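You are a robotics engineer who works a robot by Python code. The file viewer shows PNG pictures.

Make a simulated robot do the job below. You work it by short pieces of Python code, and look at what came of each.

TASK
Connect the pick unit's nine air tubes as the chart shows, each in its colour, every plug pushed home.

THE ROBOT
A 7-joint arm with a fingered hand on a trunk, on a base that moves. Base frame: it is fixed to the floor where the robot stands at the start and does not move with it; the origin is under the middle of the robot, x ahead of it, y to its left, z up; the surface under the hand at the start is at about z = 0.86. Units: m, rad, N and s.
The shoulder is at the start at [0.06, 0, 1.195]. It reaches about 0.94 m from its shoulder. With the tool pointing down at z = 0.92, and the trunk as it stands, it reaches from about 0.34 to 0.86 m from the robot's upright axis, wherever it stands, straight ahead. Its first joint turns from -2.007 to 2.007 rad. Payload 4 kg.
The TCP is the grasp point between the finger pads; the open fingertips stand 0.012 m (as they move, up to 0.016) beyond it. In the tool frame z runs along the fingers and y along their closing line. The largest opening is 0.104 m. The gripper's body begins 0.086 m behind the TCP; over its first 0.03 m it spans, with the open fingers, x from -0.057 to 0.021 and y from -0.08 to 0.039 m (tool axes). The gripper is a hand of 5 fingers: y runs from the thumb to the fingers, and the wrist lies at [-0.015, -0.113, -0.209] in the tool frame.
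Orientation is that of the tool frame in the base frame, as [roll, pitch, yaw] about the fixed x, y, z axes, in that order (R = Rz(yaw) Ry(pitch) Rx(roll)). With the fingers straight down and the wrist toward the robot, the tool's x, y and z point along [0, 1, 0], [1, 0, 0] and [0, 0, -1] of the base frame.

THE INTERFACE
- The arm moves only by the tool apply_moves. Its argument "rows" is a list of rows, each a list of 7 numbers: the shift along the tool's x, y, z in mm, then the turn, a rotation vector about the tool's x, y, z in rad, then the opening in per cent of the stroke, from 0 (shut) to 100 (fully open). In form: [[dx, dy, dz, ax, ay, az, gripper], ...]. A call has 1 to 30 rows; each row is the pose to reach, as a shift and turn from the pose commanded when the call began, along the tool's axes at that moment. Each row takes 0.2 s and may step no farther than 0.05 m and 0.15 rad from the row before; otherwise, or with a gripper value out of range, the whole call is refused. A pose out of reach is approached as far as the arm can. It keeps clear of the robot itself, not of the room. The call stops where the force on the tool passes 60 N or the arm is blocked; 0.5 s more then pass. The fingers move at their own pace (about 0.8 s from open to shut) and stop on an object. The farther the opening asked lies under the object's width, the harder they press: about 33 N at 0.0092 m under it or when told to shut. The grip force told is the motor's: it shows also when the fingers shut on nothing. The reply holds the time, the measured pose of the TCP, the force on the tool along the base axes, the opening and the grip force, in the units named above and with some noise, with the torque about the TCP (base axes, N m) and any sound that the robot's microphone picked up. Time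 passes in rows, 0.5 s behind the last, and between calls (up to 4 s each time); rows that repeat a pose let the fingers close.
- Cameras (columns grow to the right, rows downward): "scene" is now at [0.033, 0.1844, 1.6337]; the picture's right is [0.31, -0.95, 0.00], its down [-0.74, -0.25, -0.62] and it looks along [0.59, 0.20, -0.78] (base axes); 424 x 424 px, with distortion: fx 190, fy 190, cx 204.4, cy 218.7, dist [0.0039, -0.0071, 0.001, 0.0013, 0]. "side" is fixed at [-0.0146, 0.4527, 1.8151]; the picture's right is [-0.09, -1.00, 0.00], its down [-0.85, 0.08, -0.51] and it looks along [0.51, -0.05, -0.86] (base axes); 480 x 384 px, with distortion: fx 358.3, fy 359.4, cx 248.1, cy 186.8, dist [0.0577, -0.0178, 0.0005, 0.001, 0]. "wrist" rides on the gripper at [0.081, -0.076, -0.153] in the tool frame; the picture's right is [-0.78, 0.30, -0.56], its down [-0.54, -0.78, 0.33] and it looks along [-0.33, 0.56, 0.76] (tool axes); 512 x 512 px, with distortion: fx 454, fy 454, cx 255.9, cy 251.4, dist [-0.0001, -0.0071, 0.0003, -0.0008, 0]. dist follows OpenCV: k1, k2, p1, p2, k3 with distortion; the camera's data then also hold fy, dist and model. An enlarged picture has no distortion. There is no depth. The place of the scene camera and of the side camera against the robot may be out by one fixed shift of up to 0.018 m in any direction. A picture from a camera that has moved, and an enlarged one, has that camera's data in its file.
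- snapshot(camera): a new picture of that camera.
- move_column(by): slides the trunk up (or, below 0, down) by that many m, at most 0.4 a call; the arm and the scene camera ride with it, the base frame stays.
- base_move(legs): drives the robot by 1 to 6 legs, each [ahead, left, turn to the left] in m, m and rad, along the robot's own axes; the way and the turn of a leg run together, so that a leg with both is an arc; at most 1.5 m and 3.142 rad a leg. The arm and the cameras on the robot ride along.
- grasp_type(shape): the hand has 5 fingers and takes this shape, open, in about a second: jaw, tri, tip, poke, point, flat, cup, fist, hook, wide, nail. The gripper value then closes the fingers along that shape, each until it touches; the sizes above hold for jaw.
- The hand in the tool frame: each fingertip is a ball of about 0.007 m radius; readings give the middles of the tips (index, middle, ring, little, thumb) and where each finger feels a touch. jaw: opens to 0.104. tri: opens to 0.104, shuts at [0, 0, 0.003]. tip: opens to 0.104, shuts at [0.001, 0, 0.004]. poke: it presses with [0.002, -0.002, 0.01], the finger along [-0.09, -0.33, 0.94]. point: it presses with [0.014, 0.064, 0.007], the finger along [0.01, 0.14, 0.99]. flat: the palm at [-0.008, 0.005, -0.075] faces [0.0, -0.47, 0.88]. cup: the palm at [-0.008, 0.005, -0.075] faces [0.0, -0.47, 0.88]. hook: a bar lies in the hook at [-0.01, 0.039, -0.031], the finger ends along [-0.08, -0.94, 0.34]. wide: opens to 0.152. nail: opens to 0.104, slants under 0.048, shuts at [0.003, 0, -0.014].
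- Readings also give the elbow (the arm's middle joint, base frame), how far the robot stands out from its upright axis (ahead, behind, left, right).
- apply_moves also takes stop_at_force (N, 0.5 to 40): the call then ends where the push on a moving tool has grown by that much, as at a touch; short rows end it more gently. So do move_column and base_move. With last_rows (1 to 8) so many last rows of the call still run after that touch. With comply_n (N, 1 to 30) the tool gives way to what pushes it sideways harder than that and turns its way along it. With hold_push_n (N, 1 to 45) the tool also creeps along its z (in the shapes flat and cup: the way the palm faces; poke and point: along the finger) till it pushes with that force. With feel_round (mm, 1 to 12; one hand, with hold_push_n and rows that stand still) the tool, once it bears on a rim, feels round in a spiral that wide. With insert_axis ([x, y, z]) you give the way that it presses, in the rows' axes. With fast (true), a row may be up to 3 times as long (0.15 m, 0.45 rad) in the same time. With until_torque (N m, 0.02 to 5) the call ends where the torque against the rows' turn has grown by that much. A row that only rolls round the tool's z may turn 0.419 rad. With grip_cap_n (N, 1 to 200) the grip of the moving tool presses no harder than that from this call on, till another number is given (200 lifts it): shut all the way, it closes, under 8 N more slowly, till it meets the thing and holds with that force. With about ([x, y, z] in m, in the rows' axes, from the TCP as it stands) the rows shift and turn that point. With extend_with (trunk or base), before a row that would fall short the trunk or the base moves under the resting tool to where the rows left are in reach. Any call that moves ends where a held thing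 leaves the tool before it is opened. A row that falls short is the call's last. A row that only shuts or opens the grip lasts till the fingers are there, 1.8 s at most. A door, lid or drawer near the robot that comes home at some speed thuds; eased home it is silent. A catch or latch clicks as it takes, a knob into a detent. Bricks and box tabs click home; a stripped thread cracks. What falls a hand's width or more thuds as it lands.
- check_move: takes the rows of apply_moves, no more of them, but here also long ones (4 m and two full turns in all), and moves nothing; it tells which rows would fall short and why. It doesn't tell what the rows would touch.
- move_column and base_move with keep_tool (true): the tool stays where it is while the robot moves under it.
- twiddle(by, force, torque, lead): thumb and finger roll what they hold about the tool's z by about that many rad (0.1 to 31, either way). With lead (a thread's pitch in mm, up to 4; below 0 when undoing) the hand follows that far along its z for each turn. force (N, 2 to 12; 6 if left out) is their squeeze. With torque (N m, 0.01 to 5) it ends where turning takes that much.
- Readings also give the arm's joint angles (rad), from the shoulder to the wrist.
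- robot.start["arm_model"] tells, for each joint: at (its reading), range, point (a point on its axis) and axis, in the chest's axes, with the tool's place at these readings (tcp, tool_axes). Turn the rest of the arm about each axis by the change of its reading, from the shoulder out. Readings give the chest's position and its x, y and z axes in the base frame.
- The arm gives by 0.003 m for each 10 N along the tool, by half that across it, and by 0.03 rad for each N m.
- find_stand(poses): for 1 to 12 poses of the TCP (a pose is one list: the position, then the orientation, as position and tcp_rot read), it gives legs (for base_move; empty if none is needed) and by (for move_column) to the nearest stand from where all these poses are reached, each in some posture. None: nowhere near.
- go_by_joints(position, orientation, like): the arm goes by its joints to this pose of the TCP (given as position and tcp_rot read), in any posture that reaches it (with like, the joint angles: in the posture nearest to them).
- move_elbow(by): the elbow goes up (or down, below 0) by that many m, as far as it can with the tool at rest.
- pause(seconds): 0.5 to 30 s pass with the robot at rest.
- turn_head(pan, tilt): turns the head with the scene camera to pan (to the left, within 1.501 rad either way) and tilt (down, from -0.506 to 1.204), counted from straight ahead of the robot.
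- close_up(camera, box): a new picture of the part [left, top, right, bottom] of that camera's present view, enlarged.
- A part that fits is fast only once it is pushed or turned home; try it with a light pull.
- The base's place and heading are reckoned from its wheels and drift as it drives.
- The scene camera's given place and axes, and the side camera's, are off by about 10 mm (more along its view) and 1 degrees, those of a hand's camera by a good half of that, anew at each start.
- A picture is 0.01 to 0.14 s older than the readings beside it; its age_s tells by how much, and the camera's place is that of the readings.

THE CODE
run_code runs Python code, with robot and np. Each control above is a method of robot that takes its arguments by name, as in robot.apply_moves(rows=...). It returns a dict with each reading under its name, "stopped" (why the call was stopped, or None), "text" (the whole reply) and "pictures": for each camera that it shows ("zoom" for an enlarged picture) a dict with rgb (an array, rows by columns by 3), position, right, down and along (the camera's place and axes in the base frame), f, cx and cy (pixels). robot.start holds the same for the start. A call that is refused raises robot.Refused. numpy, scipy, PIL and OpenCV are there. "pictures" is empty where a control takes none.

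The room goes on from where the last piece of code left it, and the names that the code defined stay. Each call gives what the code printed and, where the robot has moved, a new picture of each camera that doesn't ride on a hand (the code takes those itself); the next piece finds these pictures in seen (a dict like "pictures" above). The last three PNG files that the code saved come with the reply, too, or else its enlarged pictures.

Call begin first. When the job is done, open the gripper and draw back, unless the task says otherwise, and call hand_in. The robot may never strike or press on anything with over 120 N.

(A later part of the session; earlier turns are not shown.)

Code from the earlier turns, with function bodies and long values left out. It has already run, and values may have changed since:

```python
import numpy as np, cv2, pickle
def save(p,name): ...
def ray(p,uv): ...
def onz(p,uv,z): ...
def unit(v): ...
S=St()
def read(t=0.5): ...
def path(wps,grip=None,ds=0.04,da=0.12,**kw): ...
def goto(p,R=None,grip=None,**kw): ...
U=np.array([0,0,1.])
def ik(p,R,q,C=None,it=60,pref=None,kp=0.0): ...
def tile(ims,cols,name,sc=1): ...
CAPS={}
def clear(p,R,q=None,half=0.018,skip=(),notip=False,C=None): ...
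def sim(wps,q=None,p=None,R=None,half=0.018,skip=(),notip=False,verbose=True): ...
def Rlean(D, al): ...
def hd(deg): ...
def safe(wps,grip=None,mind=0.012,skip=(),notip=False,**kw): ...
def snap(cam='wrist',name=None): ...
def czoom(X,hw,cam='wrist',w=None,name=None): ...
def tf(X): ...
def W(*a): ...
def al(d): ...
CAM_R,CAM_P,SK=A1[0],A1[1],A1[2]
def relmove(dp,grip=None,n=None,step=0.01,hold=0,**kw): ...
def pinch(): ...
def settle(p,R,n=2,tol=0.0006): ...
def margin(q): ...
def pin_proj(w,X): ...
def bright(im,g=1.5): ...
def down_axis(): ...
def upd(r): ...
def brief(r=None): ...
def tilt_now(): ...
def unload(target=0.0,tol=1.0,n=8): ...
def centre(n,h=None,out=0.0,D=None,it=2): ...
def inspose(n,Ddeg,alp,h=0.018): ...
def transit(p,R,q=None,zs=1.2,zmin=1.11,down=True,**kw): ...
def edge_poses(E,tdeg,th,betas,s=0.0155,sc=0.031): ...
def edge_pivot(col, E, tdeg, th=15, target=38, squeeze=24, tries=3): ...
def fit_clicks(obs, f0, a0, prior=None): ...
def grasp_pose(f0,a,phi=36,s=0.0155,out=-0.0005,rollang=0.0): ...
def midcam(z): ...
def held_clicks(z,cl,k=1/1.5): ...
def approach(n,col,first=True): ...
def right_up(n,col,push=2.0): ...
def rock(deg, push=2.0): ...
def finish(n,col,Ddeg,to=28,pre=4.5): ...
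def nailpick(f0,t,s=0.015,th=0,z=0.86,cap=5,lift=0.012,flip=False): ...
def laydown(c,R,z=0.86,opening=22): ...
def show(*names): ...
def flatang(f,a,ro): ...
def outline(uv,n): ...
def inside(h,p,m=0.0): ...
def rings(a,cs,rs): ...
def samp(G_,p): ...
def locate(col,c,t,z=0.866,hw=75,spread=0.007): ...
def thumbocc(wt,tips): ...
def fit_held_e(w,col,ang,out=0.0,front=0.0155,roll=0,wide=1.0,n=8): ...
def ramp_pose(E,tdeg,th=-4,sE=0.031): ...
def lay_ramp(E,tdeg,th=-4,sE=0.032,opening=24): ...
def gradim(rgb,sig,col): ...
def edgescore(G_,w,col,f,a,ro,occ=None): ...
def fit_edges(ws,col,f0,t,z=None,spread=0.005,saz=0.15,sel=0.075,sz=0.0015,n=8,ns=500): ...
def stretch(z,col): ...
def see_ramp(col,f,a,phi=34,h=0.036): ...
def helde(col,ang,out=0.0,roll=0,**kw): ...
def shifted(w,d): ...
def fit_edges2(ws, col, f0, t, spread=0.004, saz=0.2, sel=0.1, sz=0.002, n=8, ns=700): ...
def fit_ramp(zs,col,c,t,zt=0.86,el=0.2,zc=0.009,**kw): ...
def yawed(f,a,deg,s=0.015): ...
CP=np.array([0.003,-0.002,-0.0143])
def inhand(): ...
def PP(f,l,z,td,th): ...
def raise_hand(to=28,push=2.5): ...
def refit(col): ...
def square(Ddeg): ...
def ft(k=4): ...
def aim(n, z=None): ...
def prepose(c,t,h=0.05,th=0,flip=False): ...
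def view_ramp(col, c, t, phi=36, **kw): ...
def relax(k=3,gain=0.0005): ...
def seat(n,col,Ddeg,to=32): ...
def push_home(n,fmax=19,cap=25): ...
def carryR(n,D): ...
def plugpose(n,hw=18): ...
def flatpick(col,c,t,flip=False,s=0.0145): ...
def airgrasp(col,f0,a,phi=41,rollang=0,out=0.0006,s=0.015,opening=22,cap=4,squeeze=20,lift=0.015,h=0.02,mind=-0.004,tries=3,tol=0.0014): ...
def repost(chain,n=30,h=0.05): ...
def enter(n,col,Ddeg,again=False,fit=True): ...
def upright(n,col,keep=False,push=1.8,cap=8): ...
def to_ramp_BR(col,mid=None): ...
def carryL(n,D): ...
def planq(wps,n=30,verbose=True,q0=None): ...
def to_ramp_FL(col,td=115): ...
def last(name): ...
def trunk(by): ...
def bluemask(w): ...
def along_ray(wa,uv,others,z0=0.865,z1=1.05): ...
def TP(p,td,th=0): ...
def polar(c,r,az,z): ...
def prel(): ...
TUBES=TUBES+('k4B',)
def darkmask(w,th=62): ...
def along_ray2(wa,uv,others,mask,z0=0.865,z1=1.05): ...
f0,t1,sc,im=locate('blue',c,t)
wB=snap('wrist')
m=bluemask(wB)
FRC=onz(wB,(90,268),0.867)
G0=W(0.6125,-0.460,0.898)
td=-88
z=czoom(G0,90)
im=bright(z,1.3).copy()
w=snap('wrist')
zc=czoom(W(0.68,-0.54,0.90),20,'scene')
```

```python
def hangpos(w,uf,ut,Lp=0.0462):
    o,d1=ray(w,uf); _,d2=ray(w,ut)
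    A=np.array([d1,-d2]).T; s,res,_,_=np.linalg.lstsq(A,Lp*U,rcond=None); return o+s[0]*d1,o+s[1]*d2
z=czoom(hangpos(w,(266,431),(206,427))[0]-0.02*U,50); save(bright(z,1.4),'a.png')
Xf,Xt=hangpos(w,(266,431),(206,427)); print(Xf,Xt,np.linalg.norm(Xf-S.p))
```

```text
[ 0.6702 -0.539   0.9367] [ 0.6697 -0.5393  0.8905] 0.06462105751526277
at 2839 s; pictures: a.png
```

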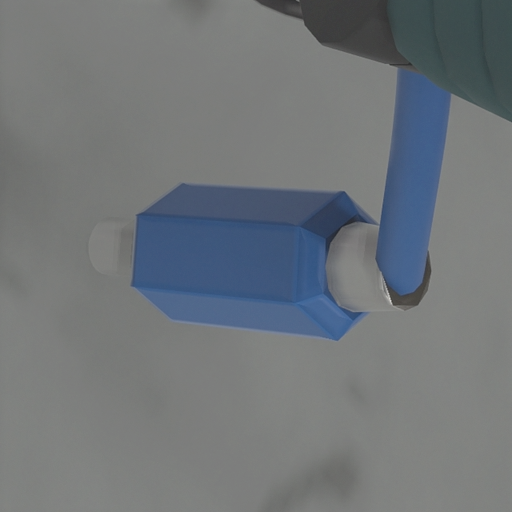

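```python
d=W(0.675,-0.554,0.8585)-Xt; print(d)
relmove(d*[1,1,0],step=0.004,stop_at_force=2.5); relmove(d*[0,0,1],step=0.004,stop_at_force=2.5); brief()
inw=hd(80); p0=S.p.copy()
wps=[(p0+0.046*np.sin(a_)*inw-0.046*(1-np.cos(a_))*U,S.R) for a_ in np.radians([20,40,55])]
sim(wps,skip=TUBES)
path(wps,ds=0.005,stop_at_force=2.5); brief(); read()
z=czoom(W(0.679,-0.53,0.875),60); save(bright(z,1.4),'a.png')
```

```text
[ 0.0053 -0.0147 -0.032 ]
t 2842.1 p [ 0.6835 -0.5018  0.9405] F [-0.1  0.1  0.9] w 0.0001 gf 8.0 tips [5.8, 0.5, 3.9, -1.1, -8.7, 3.8] 
sim err 0.0000 margin 0.89 q [ 0.85  1.18 -0.41  1.77 -1.29 -0.92  0.18] [(0.0261, 'rodG', 'tip'), (0.0381, 'GATE_IN', 'idx'), (0.051, 'GATE', 'idx'), (0.0581, 'plate', 'tip')]
t 2844.7 p [ 0.6904 -0.4648  0.9217] F [ 0.1 -1.1 -1.1] w 0.0001 gf 7.9 tips [5.8, 0.5, 3.9, -1.1, -8.7, 3.8]
at 2845 s; pictures: scene, side, a.png
```

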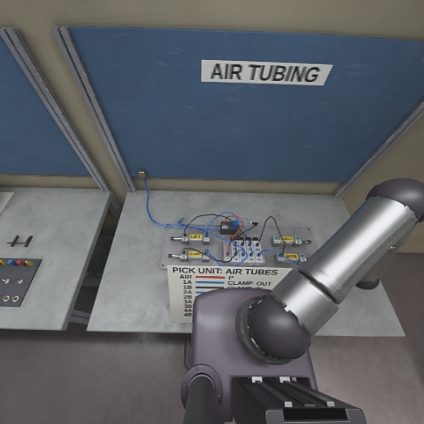

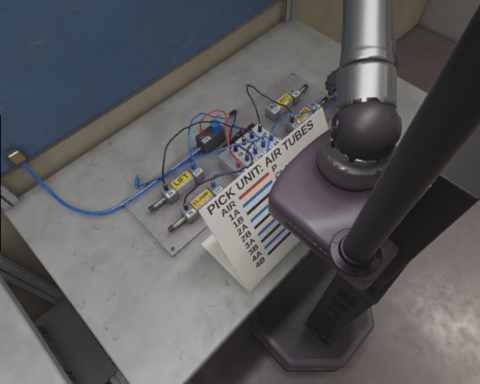

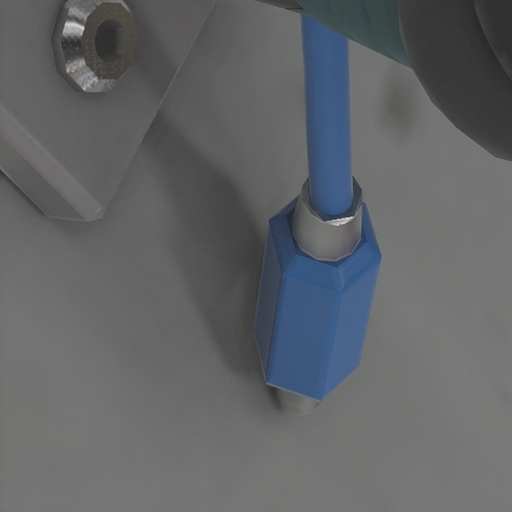

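```python
def leanpos(z,ut,uf,zt=0.8625):
    T=onz(z,ut,zt); o,dv=ray(z,uf); ss=np.arange(0.12,0.35,0.0002); dd=np.linalg.norm(o+ss[:,None]*dv-T,axis=1); k=np.where(dd<0.0462)[0]
    X=o+ss[k[0]]*dv; a_=unit(T-X); print('tip',T,'ferrule',X,'az %.0f el %.0f'%(np.degrees(np.arctan2(a_[1],a_[0])),np.degrees(np.arcsin(a_[2]))),'dist pinch %.4f'%np.linalg.norm(X-S.p)); return T,X
T,X=leanpos(z,(298,394),(331,198)); print('corner',onz(z,(100,213),0.867))
tg=W(0.682,-0.5062,0.8725); d=tg-X; print(d)
relmove(d*[0.8,0.8,0.45],step=0.004,stop_at_force=2.5); relmove(d*[0.2,0.2,0.5],step=0.002,stop_at_force=2.5); brief(); read()
z=czoom(W(0.68,-0.52,0.872),55); im=bright(z,1.4).copy()
for Xx in (tg,FRC): u,v=pin_proj(z,Xx[None])[0]; cv2.circle(im,(int(u),int(v)),4,(255,255,0),1)
save(im,'a.png')
```

```text
tip [ 0.6761 -0.558   0.8625] ferrule [ 0.6828 -0.5222  0.8909] az -101 el -38 dist pinch 0.0656
corner [ 0.6724 -0.5122  0.867 ]
[-0.0008  0.016  -0.0184]
t 2847.9 p [ 0.6891 -0.4484  0.9032] F [-0.7 -0.5  0.1] w 0.0001 gf 7.4 tips [5.8, 0.5, 3.9, -1.1, -8.7, 3.8]
at 2848 s; pictures: scene, side, a.png
```

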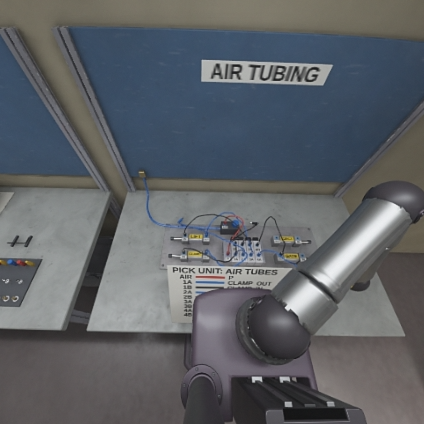

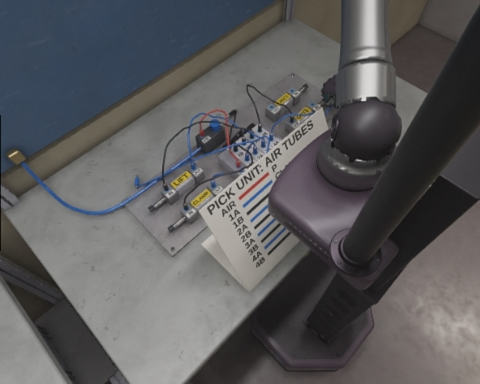

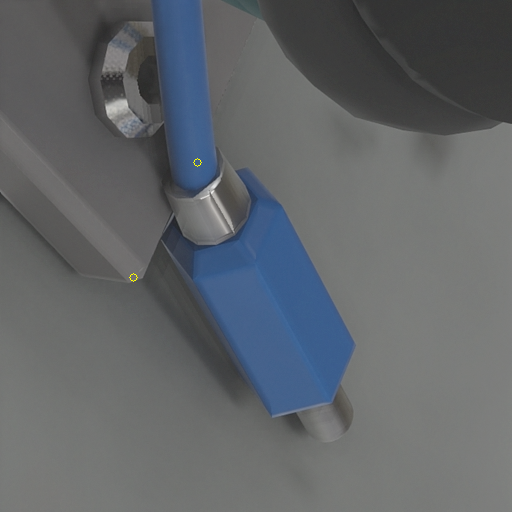

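```python
relmove(W(0,0.0012,-0.0007),n=1,hold=1)
relmove(0*U,grip=12,n=1,hold=2); relmove(0*U,grip=26,n=1,hold=2)
z0=czoom(W(0.68,-0.52,0.872),60)
relmove(0.085*U,step=0.008,stop_at_force=2.0); brief()
safe([PP(0.678,-0.53,0.99,-95,0)],mind=0.01,skip=TUBES)
upd(robot.grasp_type(shape='nail')); S.g=100; relmove(0*U,grip=22,n=1,hold=2)
w=snap('wrist'); tile([bright(z0,1.4),bright(w['rgb'],1.2)],2,'a.png')
```

```text
t 2855.8 p [ 0.6889 -0.4448  0.9874] F [-0.4 -1.1 -0.6] w 0.0277 gf 0.0 tips [5.8, 20.5, 4.0, -0.3, -21.8, 3.3]
at 2861 s; pictures: scene, side, a.png
```

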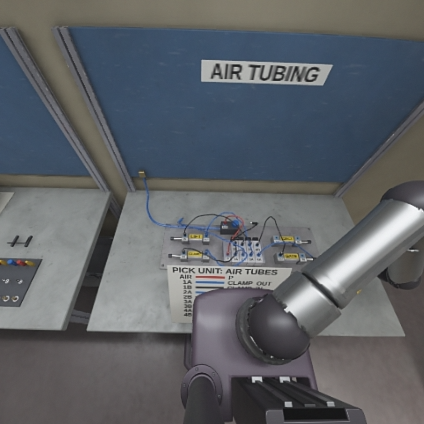

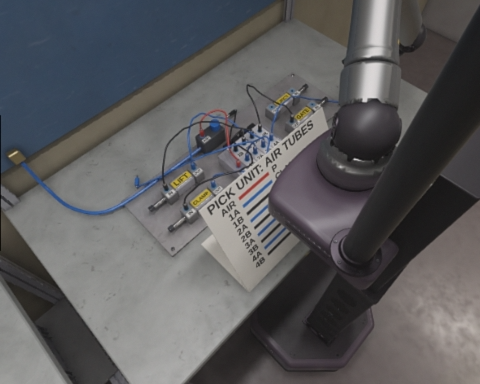

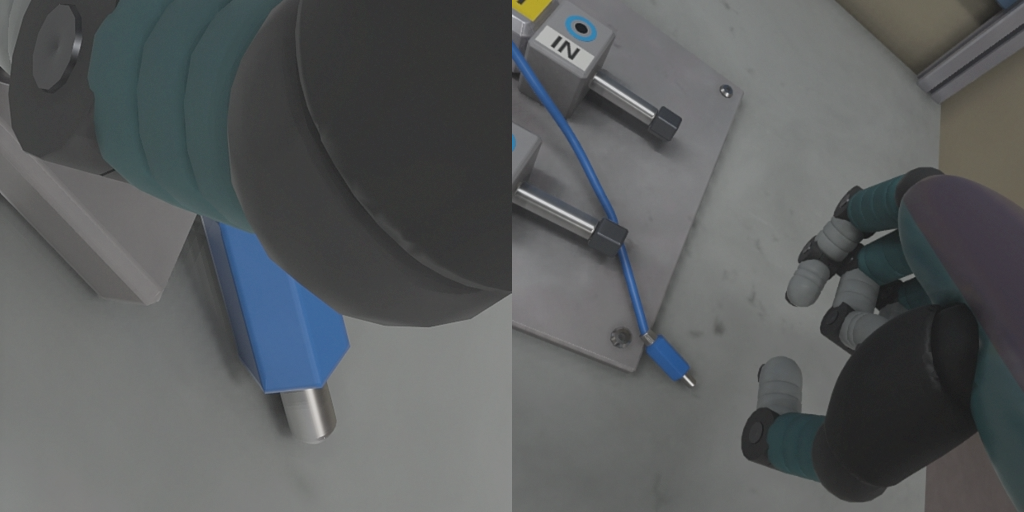

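```python
tile([bright(czoom(W(0.77,-0.35,0.95),45,'side'),1.4),bright(czoom(W(0.77,-0.32,0.93),32,'scene'),1.4),bright(czoom(W(0.72,-0.48,0.88),110),1.4)],3,'a.png')
```

```text
at 2861 s; pictures: a.png
```

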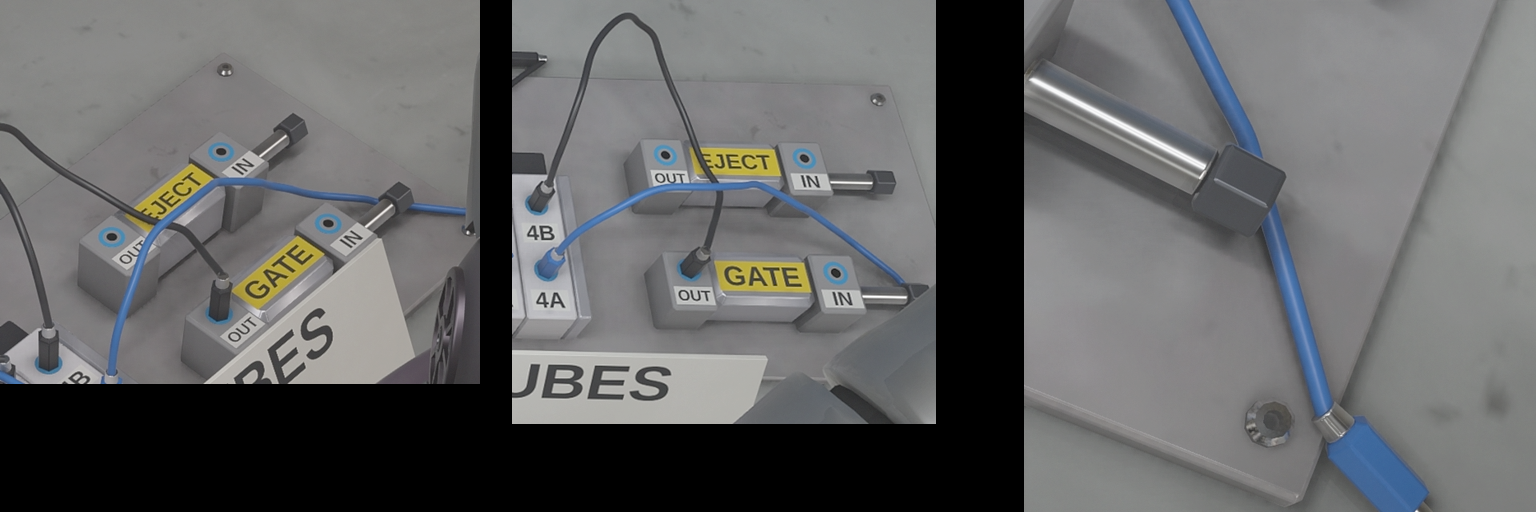

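```python
c=onz(w,(155,358),0.869); t=unit((onz(w,(181,386),0.863)-onz(w,(134,336),0.872))*[1,1,0]); print(c,np.degrees(np.arctan2(t[1],t[0])))
CAPS['b4A']=[(W(0.7315,-0.1915,0.95),W(0.75,-0.24,1.0),0.003),(W(0.75,-0.24,1.0),W(0.78,-0.33,0.99),0.003),(W(0.78,-0.33,0.99),W(0.75,-0.45,0.89),0.003)]
a0=unit(t-0.2*U); pg,Rg,nr=grasp_pose(c+0.0135*a0,a0,phi=40); qg=ik(pg,Rg,S.q,it=80)[0]; print(np.round(qg,2),clear(pg,Rg,qg)[:5])
safe([(pg-0.04*nr+0.004*t,Rg)],mind=0.0,ds=0.015)
f1,a1,fl,ims=view_ramp('blue',c,t)
tile(ims,2,'a.png')
```

```text
[ 0.6838 -0.525   0.869 ] -109.09237275340666
[ 0.65  1.42 -0.46  1.72 -0.28 -0.8  -0.1 ] [(0.0004, 'table', 'tip'), (0.0015, 'plate', 'tip'), (0.0116, 'rodG', 'idx'), (0.0456, 'GATE_IN', 'cam'), (0.0464, 'GATE', 'cam')]
ramp f [ 0.6808 -0.5376  0.8649] az -108.8 el -12.1 mid z 0.8682 flat -30 score 0.72 shift [-0.1  0.3]
at 2865 s; pictures: scene, side, a.png
```

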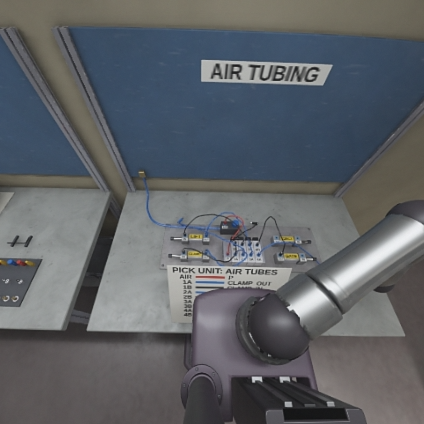

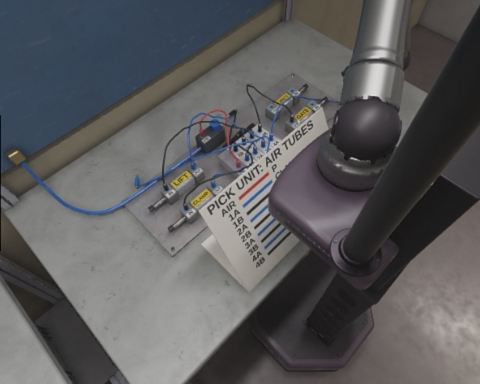

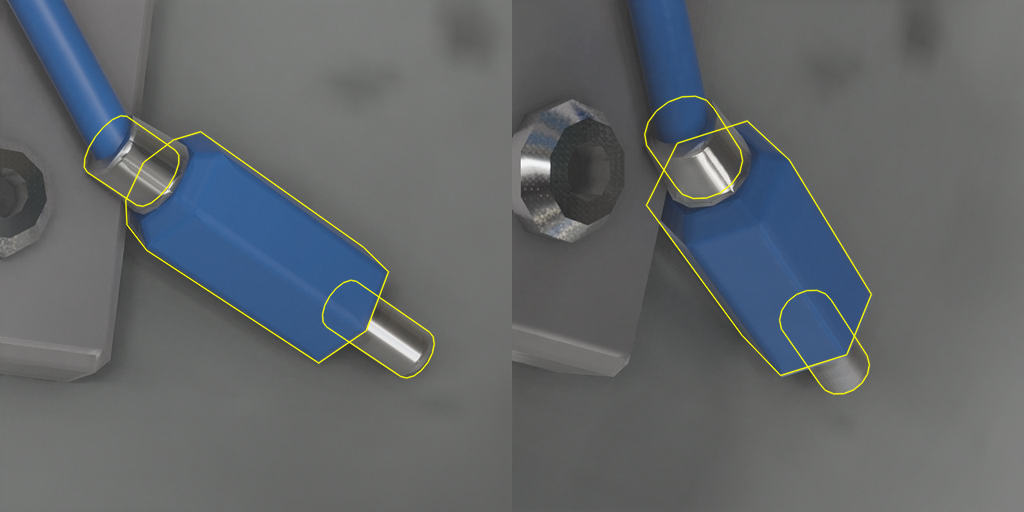

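```python
f2,a2=yawed(f1+0.0003*U,a1,7)
ok,ims=airgrasp('blue',f2,a2,phi=41,rollang=-5,out=0.0006,lift=0.008)
print(ok); tile(ims,len(ims),'a.png')
n='GATE_IN'
for Dd in (-45,-60,-75,-90,-105,-120):
    out=[]
    for alp,h in ((49,-0.004),(32,-0.012)):
        R=Rlean(hd(Dd),al(alp)); p=SK[n]+(0.027+h)*U-R@CP; q,e=ik(p,R,np.array([0.8,1.4,-0.4,1.3,-1.9,-1.5,1.1]),it=80); out.append((round(e,3),round(margin(q),2),[c for c in clear(p,R,q,half=0.012,skip=TUBES) if c[1].startswith('plug') or c[2] not in ('tip',)][:2]))
    print(Dd,out)
```

```text
left over 0.1 mm
t 2873.7 p [ 0.6845 -0.5327  0.8578] F [ 0.1 -0.   0.7] w 0.0089 gf 2.7 tips [2.9, 9.1, -13.5, 2.9, -14.3, -15.1] i[2, 6, -14] t[2, -8, -12]
held: angle 39.1 yaw -2.4 out 0.1 y 0.7 front 14.2 roll -13 score 0.52 tip [-17.3  -2.4   2.3]
t 2874.8 p [ 0.6845 -0.5327  0.8577] F [0.1 0.  0.4] w 0.007 gf 9.1 tips [3.2, 8.8, -14.0, 2.1, -12.7, -15.0] i[2, 6, -14] t[3, -8, -12]
t 2875.7 p [ 0.6852 -0.533   0.8654] F [-0.3 -0.4 -0.4] w 0.0071 gf 9.2 tips [3.2, 8.8, -14.0, 2.1, -12.7, -15.0] i[2, 5, -14] t[2, -8, -13]
held: angle 35.9 yaw -0.8 out 0.2 y 0.8 front 15.1 roll -12 score 0.65 tip [-18.8  -1.5   1.8]
True
-45 [(np.float64(0.0), 0.15, [(0.0039, 'EJECT_IN', 'knuckle'), (0.0129, 'GATE_IN', 'knuckle')]), (np.float64(0.0), 0.44, [(0.0106, 'EJECT_IN', 'knuckle'), (0.0222, 'EJECT', 'knuckle')])]
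-60 [(np.float64(0.0), 0.26, [(0.013, 'GATE_IN', 'knuckle'), (0.0171, 'EJECT_IN', 'knuckle')]), (np.float64(0.0), 0.53, [(0.0199, 'EJECT_IN', 'knuckle'), (0.0302, 'rodE', 'knuckle')])]
-75 [(np.float64(0.0), 0.38, [(0.0148, 'rodG', 'knuckle'), (0.0268, 'EJECT_IN', 'knuckle')]), (np.float64(0.0), 0.64, [(0.0284, 'EJECT_IN', 'knuckle'), (0.0349, 'EJECT', 'idx')])]
-90 [(np.float64(0.0), 0.51, [(0.0114, 'rodG', 'knuckle'), (0.035, 'EJECT_IN', 'idx')]), (np.float64(0.0), 0.75, [(0.0199, 'rodG', 'knuckle'), (0.0306, 'EJECT_IN', 'idx')])]
-105 [(np.float64(0.0), 0.62, [(0.0114, 'rodG', 'knuckle'), (0.0373, 'EJECT_IN', 'idx')]), (np.float64(0.0), 0.86, [(0.0199, 'rodG', 'knuckle'), (0.0324, 'EJECT_IN', 'idx')])]
-120 [(np.float64(0.0), 0.73, [(0.0114, 'rodG', 'knuckle'), (0.0405, 'EJECT_IN', 'idx')]), (np.float64(0.0), 0.92, [(0.0199, 'rodG', 'knuckle'), (0.0361, 'EJECT_IN', 'idx')])]
at 2876 s; pictures: scene, side, a.png
```

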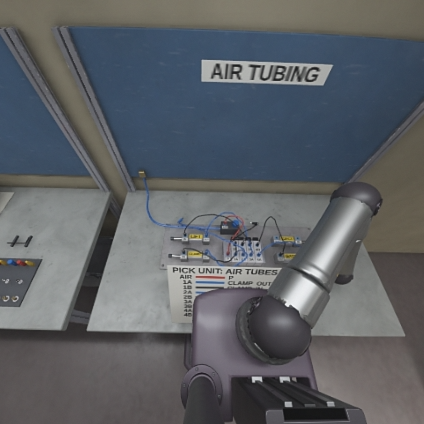

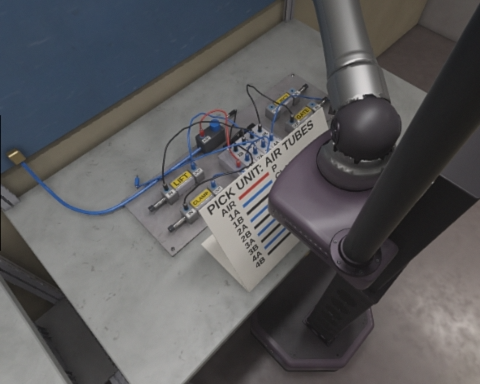

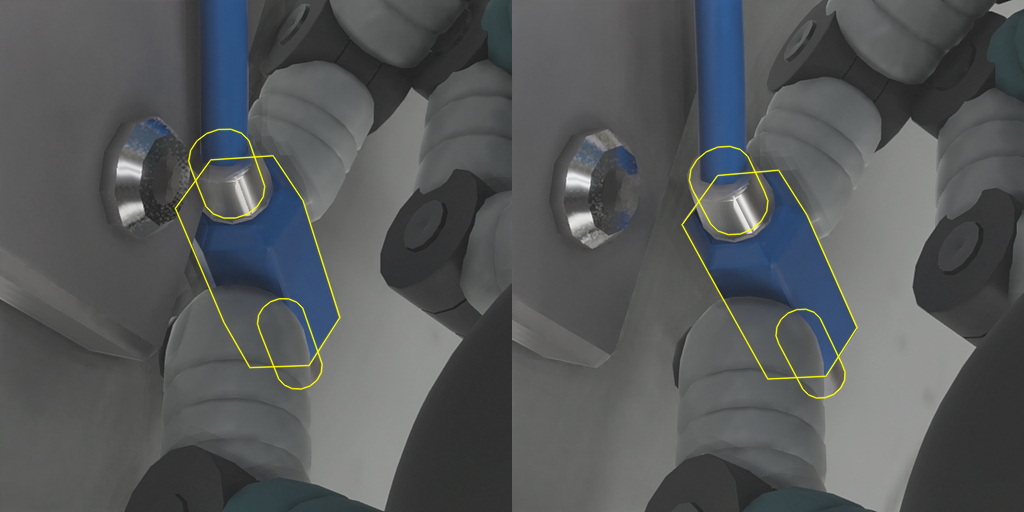

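```python
D=-88
safe([(S.p+W(0.02,-0.022,0.006),S.R),(S.p+W(0.06,-0.025,0.02),S.R)],mind=-0.002,ds=0.006,stop_at_force=2.0,skip=TUBES); brief()
i1=bright(snap('wrist')['rgb'],1.2)
safe([PP(0.74,-0.545,0.96,-100,20),PP(0.70,-0.535,1.02,-100,5),PP(0.60,-0.51,1.02,-105,-15)],mind=0.002,ds=0.012,stop_at_force=2.0,skip=TUBES); brief()
tile([i1,bright(snap('wrist')['rgb'],1.2),bright(czoom(W(0.75,-0.33,0.97),50,'side'),1.4)],3,'a.png')
```

```text
t 2879.1 p [ 0.7433 -0.5587  0.8859] F [-0.4  0.1  0.4] w 0.0071 gf 8.9 tips [3.2, 8.8, -14.0, 2.1, -12.7, -15.0] i[2, 5, -14] t[2, -8, -13]
t 2889.9 p [ 0.5998 -0.5068  1.0038] F [ 0.8 -0.8 -0.2] w 0.0067 gf 9.3 tips [3.2, 8.8, -14.0, 2.1, -12.7, -15.0] i[2, 4, -14] t[1, -8, -13]
at 2890 s; pictures: scene, side, a.png
```

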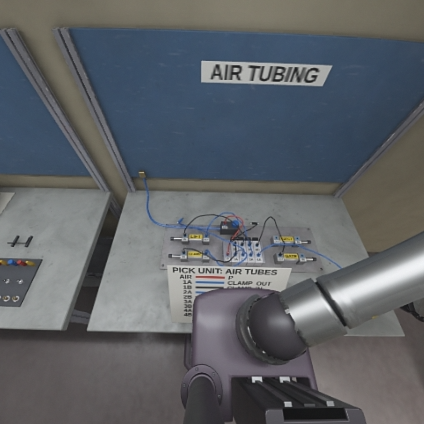

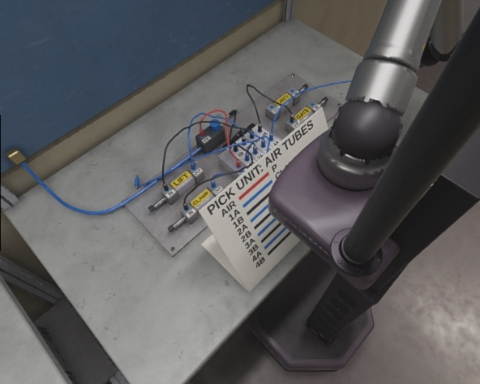

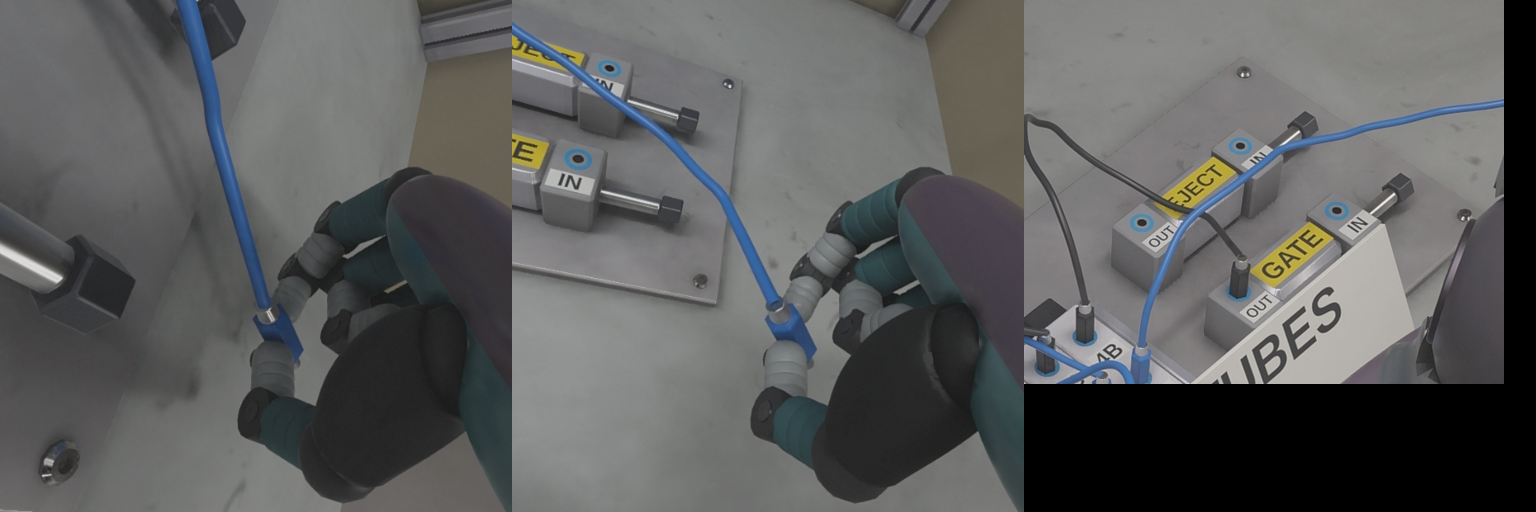

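```python
p1,R1=inspose(n,D,51,0.018)
w1=[PP(0.66,-0.45,1.02,-95,-40),(p1+0.045*U,R1),(p1,R1)]
sim(w1,skip=TUBES)
safe(w1,mind=0.002,ds=0.012,stop_at_force=2.5,skip=TUBES); brief()
i0=refit('blue'); print(tilt_now())
tile([i0,bright(czoom(W(0.8,-0.30,0.99),60,'side'),1.3),bright(snap('wrist')['rgb'],1.2)],3,'a.png')
```

```text
sim err 0.0000 margin 0.56 q [ 1.04  1.42 -0.21  1.21 -2.   -1.42  1.54] [(0.0313, 'GATE_IN', 'knuckle'), (0.0317, 'rodG', 'knuckle'), (0.0376, 'GATE', 'tip'), (0.0459, 'EJECT_IN', 'knuckle')]
t 2899.5 p [ 0.7336 -0.3873  0.9475] F [-0.   0.1  0.4] w 0.0067 gf 9.0 tips [3.2, 8.8, -14.0, 2.1, -12.7, -15.0] i[2, 5, -14] t[2, -8, -14]
held: angle 34.5 yaw -1.1 out 0.0 y 0.8 front 14.9 roll -13 score 0.55 tip [-19.1  -1.7   0.9]
[-0.9885 -4.7529]
at 2900 s; pictures: scene, side, a.png
```

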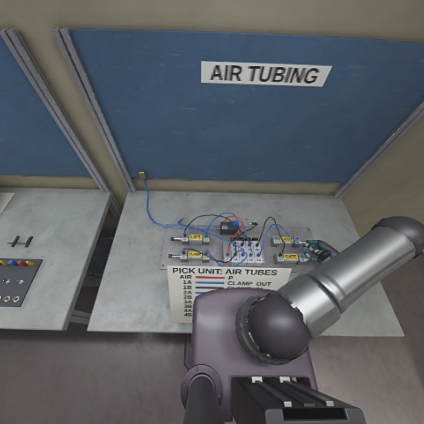

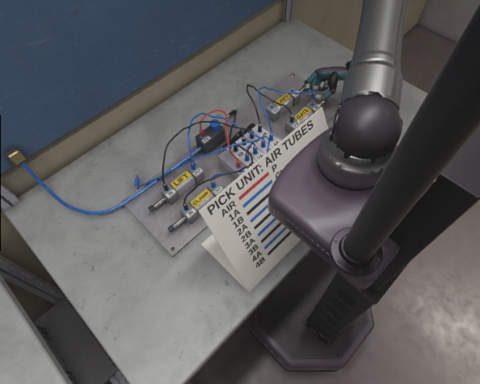

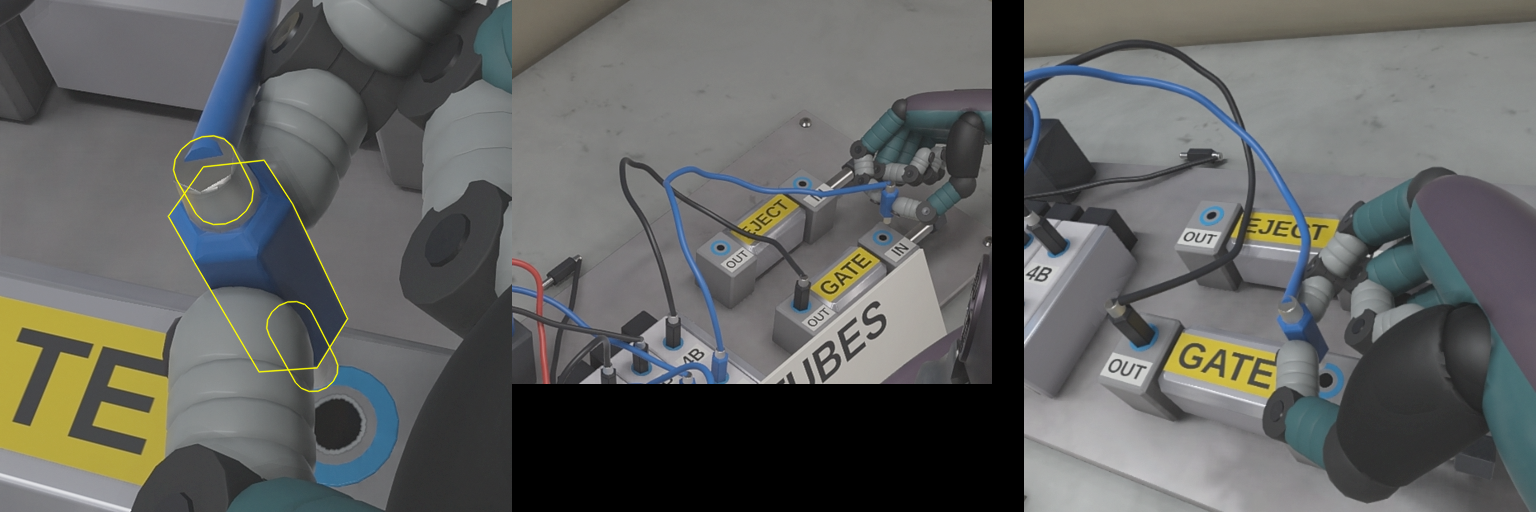

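```python
ok,ims=enter(n,'blue',D,fit=False); brief()
if ok:
    ok2,ims2=upright(n,'blue'); print(ok2); prel()
    tile(ims[-1:]+plugpose(n),3,'a.png')
else: tile(ims,len(ims),'a.png')
```

```text
hole off [-0.8 -0.2] score 0.60 tip->hole [  0.2   0.5 -17.5] tilt [-1.  -4.8]
  hole off [0.3 0. ] score 0.48 tip->hole [-1.9  0.8 -6.6] tilt [-1.1 -4.8]
  hole off [-1.2 -0.2] score 0.51 tip->hole [ 0.2  0.2 -2.8] tilt [-1.1 -4.8]
STOPPED stopped in row 8: touch
t 2903.7 p [ 0.7338 -0.3868  0.9264] F [-0.2  0.3 -0.4] w 0.0055 gf 10.5 tips [5.1, 8.9, -12.9, 3.7, -12.5, -15.4] i[3, 4, -14] t[2, -8, -13]
  hole off [0.1 0.3] score 0.40 tip->hole [0.2 0.8 2.9] tilt [-1.1 -4.8]
  hole off [0.1 0.3] score 0.40 tip->hole [0.2 0.8 2.9] tilt [-1.1 -4.8]
entered
t 2903.7 p [ 0.7338 -0.3868  0.9264] F [-0.2  0.3 -0.4] w 0.0055 gf 10.5 tips [5.1, 8.9, -12.9, 3.7, -12.5, -15.4] i[3, 4, -14] t[2, -8, -13]
STOPPED stopped in row 7: touch
t 2908.9 p [ 0.7339 -0.3869  0.9237] F [-0.4  0.5 -1.6] w 0.0056 gf 8.0 tips [3.4, 8.7, -12.5, 3.9, -12.7, -15.2] i[2, 6, -12] t[2, -8, -11]
  hole off [ 0.1 -0.2] score 0.36 tip->hole [ 1.4 -0.2  4.3] tilt [-3.6 -1.3]
True
pinch rel [-1.1  2.  21.4] alongD -2.0 alongY -1.1
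at 2909 s; pictures: scene, side, a.png
```

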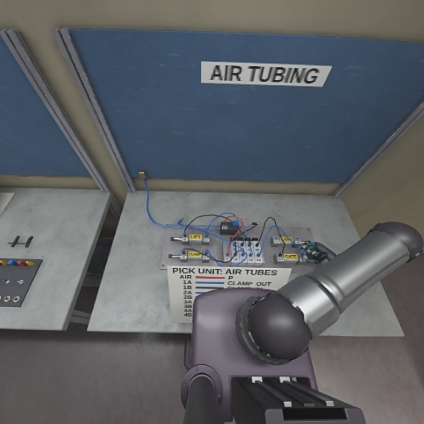

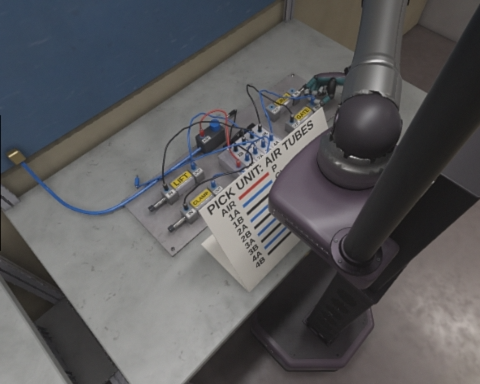

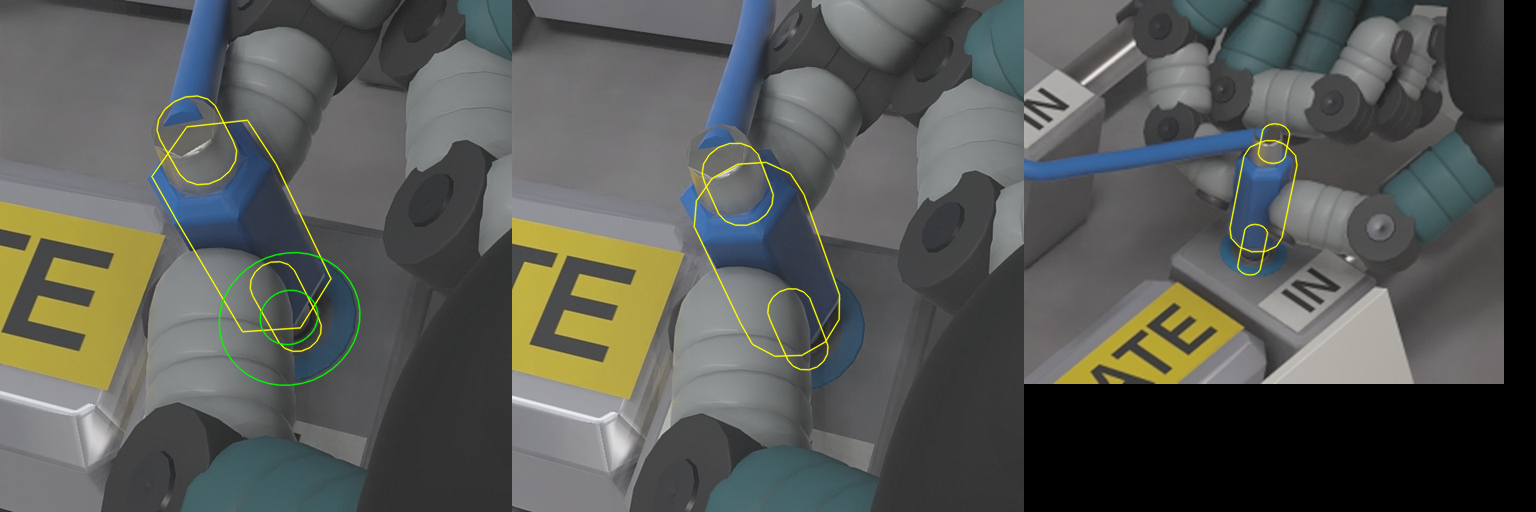

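```python
relmove(0.0016*hd(D),n=2,hold=1,hold_push_n=2.0,insert_axis=down_axis()); S.hoff=np.zeros(3); aim(n)
raise_hand(36,push=2.0); brief(); relax(1); brief(); prel()
tile(plugpose(n),2,'a.png')
```

```text
t 2911.9 p [ 0.7342 -0.3907  0.9206] F [0.3 3.6 2.4] w 0.0059 gf 7.8 tips [3.4, 8.7, -12.5, 4.0, -13.6, -14.5] i[2, 4, -11] t[3, -8, -11]
t 2913.3 p [ 0.7339 -0.3902  0.9206] F [2.2 1.8 0.5] w 0.006 gf 7.8 tips [3.4, 8.7, -12.5, 4.1, -12.8, -14.9] i[1, 4, -10] t[3, -8, -11]
pinch rel [-1.3  2.  20. ] alongD -2.1 alongY -1.2
at 2913 s; pictures: scene, side, a.png
```

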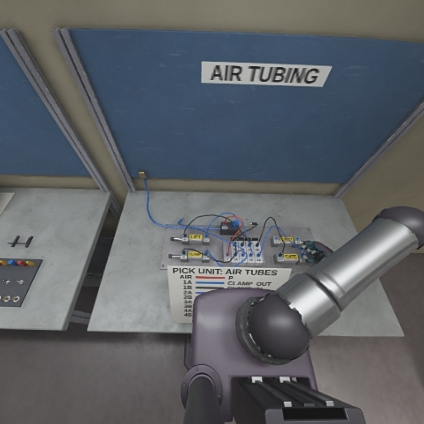

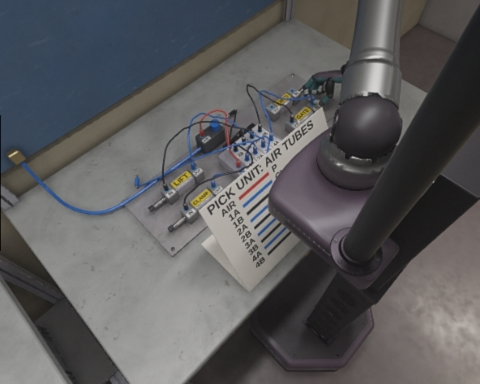

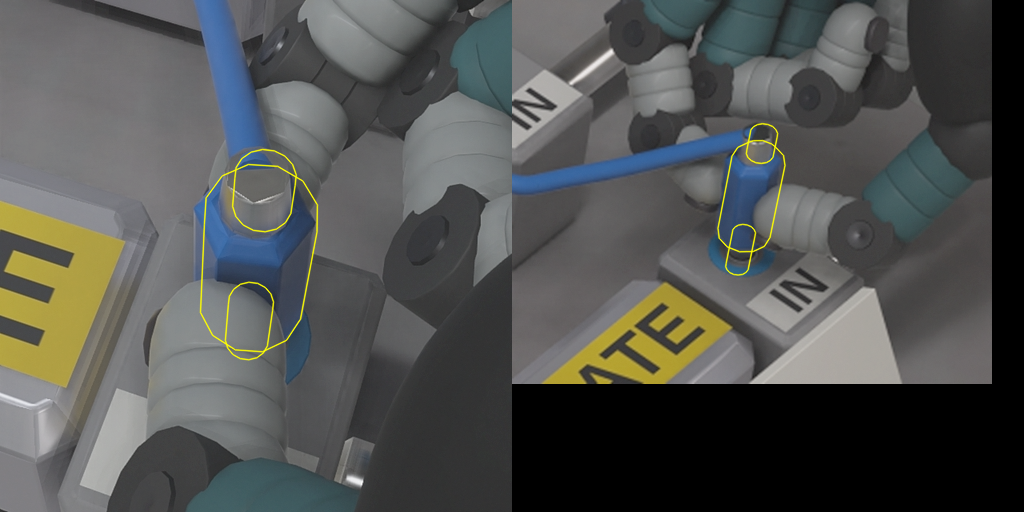

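```python
relmove(0.0008*hd(D)+0.0004*hd(D+90),n=1,hold=1); brief(); prel()
ok=push_home(n,fmax=17); brief()
tile(plugpose(n),2,'a.png')
```

```text
t 2913.8 p [ 0.734  -0.3903  0.9206] F [ 1.3  2.3 -0.5] w 0.006 gf 8.1 tips [3.4, 8.7, -12.5, 4.1, -12.8, -14.9] i[1, 4, -10] t[3, -8, -11]
pinch rel [-1.2  2.  20. ] alongD -2.0 alongY -1.1
push [(20.0, 6.3), (21.0, 9.1), (19.4, 10.0), (18.8, 12.3), (19.2, 14.3), (19.5, 16.2), (17.7, 18.4)] NO SNAP
t 2920.9 p [ 0.7375 -0.3907  0.9162] F [ 0.6  4.8 18.4] w 0.0057 gf 25.4 tips [3.5, 8.8, -14.4, 7.3, -11.7, -15.8] i[2, 4, -12] t[6, -8, -14]
at 2921 s; pictures: scene, side, a.png
```

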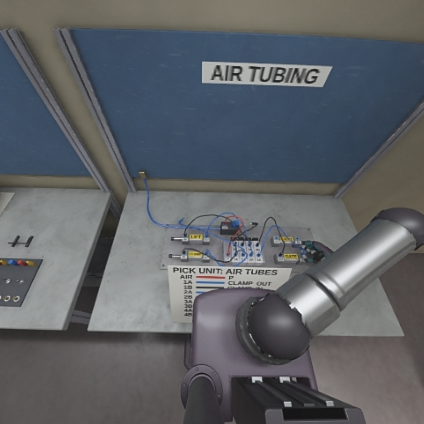

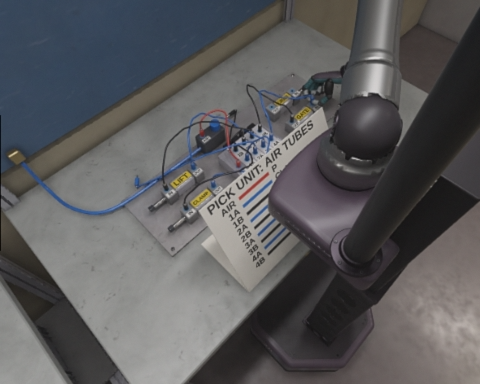

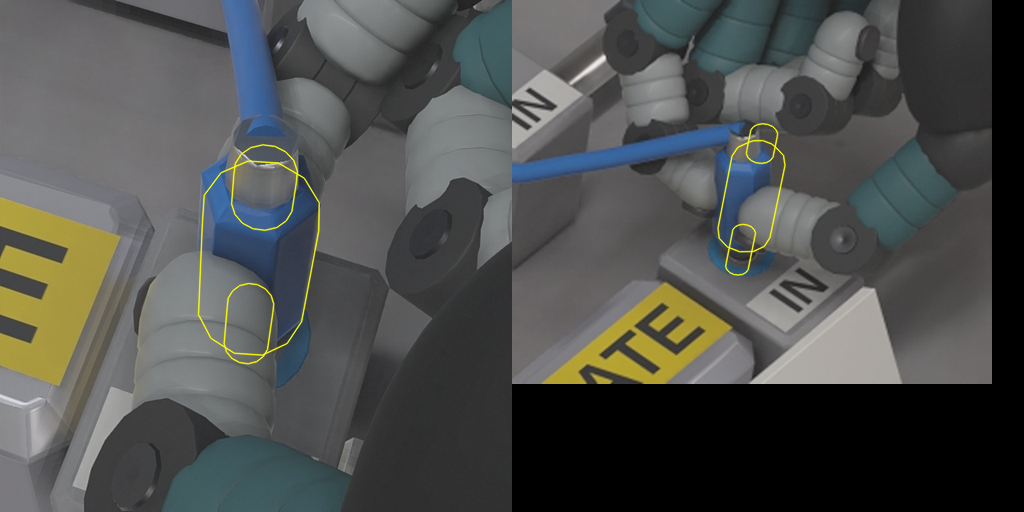

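```python
unload(3.0); brief()
relmove(0*U,n=1,hold=1,grip_cap_n=10)
d=(SK[n]-pinch())*[1,1,0]; print(d*1000)
relmove(d*[1,0.5,0],step=0.001,hold=2,hold_push_n=3.0,insert_axis=down_axis()); brief(); prel()
tile(plugpose(n)+[bright(czoom(W(0.72,-0.5,0.95),50,'scene'),1.3)],3,'a.png')
```

```text
t 2922.3 p [ 0.737  -0.3917  0.9192] F [0.9 3.3 3. ] w 0.0046 gf 25.5 tips [4.0, 8.9, -13.5, 7.0, -12.6, -14.6] i[3, 4, -11] t[5, -7, -14]
[-1.5856 -1.2513 -0.    ]
t 2924.3 p [ 0.7349 -0.3916  0.9172] F [0.9 2.6 2.2] w 0.005 gf 10.2 tips [3.5, 8.9, -12.9, 5.0, -12.9, -15.2] i[3, 4, -11] t[4, -7, -12]
pinch rel [-0.3  0.9 17.2] alongD -0.9 alongY -0.3
at 2924 s; pictures: scene, side, a.png
```

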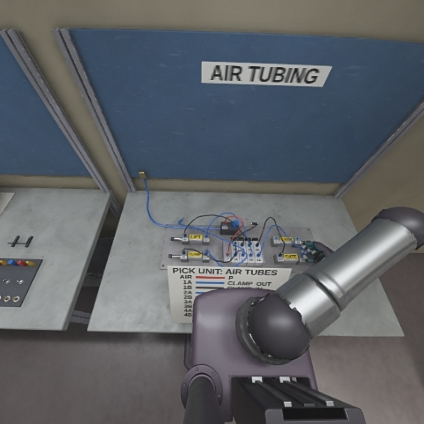

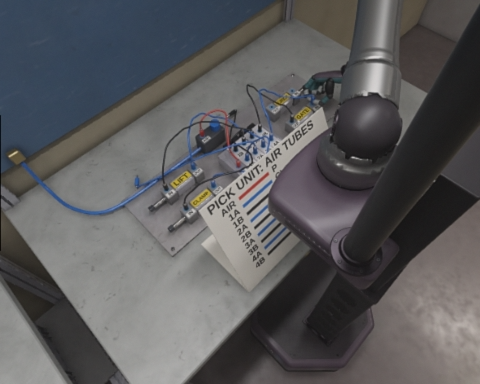

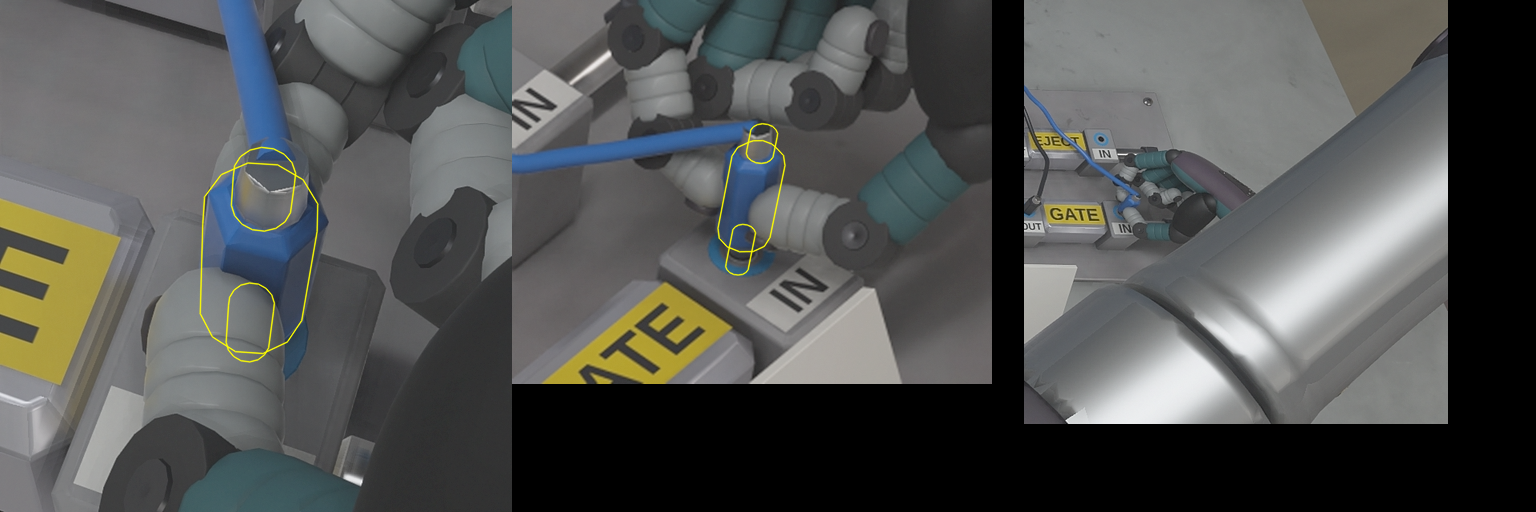

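```python
def push_home2(n,fmax=19,cap=25):
    relmove(0*U,n=1,hold=2,grip_cap_n=cap); got=False; log=[]; after=0; y=unit(S.R[:,1]*[1,1,0]); y0=(S.p@y)
    for k in range(16):
        e=y0-S.p@y; lat=y*np.clip(e*0.6,-0.0008,0.0008)*(abs(e)>0.0007)
        r=relmove(-0.0016*U+lat,n=2,hold=2); log.append((round(float((pinch()[2]-SK[n][2])*1000),1),round(float(S.f[2]),1),round(float(-e*1000),1)))
        after+=got; got=got or 'snap' in r['text']
        if S.f[2]>fmax or (got and after>=1 and S.f[2]>11) or pinch()[2]-SK[n][2]<0.0095 or S.w<0.003: break
    print('push',log,'snap' if got else 'NO SNAP'); return got
Dv=hd(D)
relmove(0*U,grip=16,n=1,hold=1); read()
R=Rlean(Dv,al(30)); mid=(S.tips[0]+S.tips[4])/2
goto(SK[n]+0.0215*U+0.0005*Dv-R@mid,R,ds=0.002,da=0.05)
centre(n,0.0215,0.0005,Dv); brief()
tile(plugpose(n),2,'a.png')
```

```text
centre: last corr [-0.7  0.8 -0. ]
t 2929.7 p [ 0.7326 -0.3907  0.9218] F [0.6 0.5 0.7] w 0.0167 gf 0.1 tips [3.1, 16.6, -13.2, 2.0, -16.5, -15.1]
at 2930 s; pictures: scene, side, a.png
```

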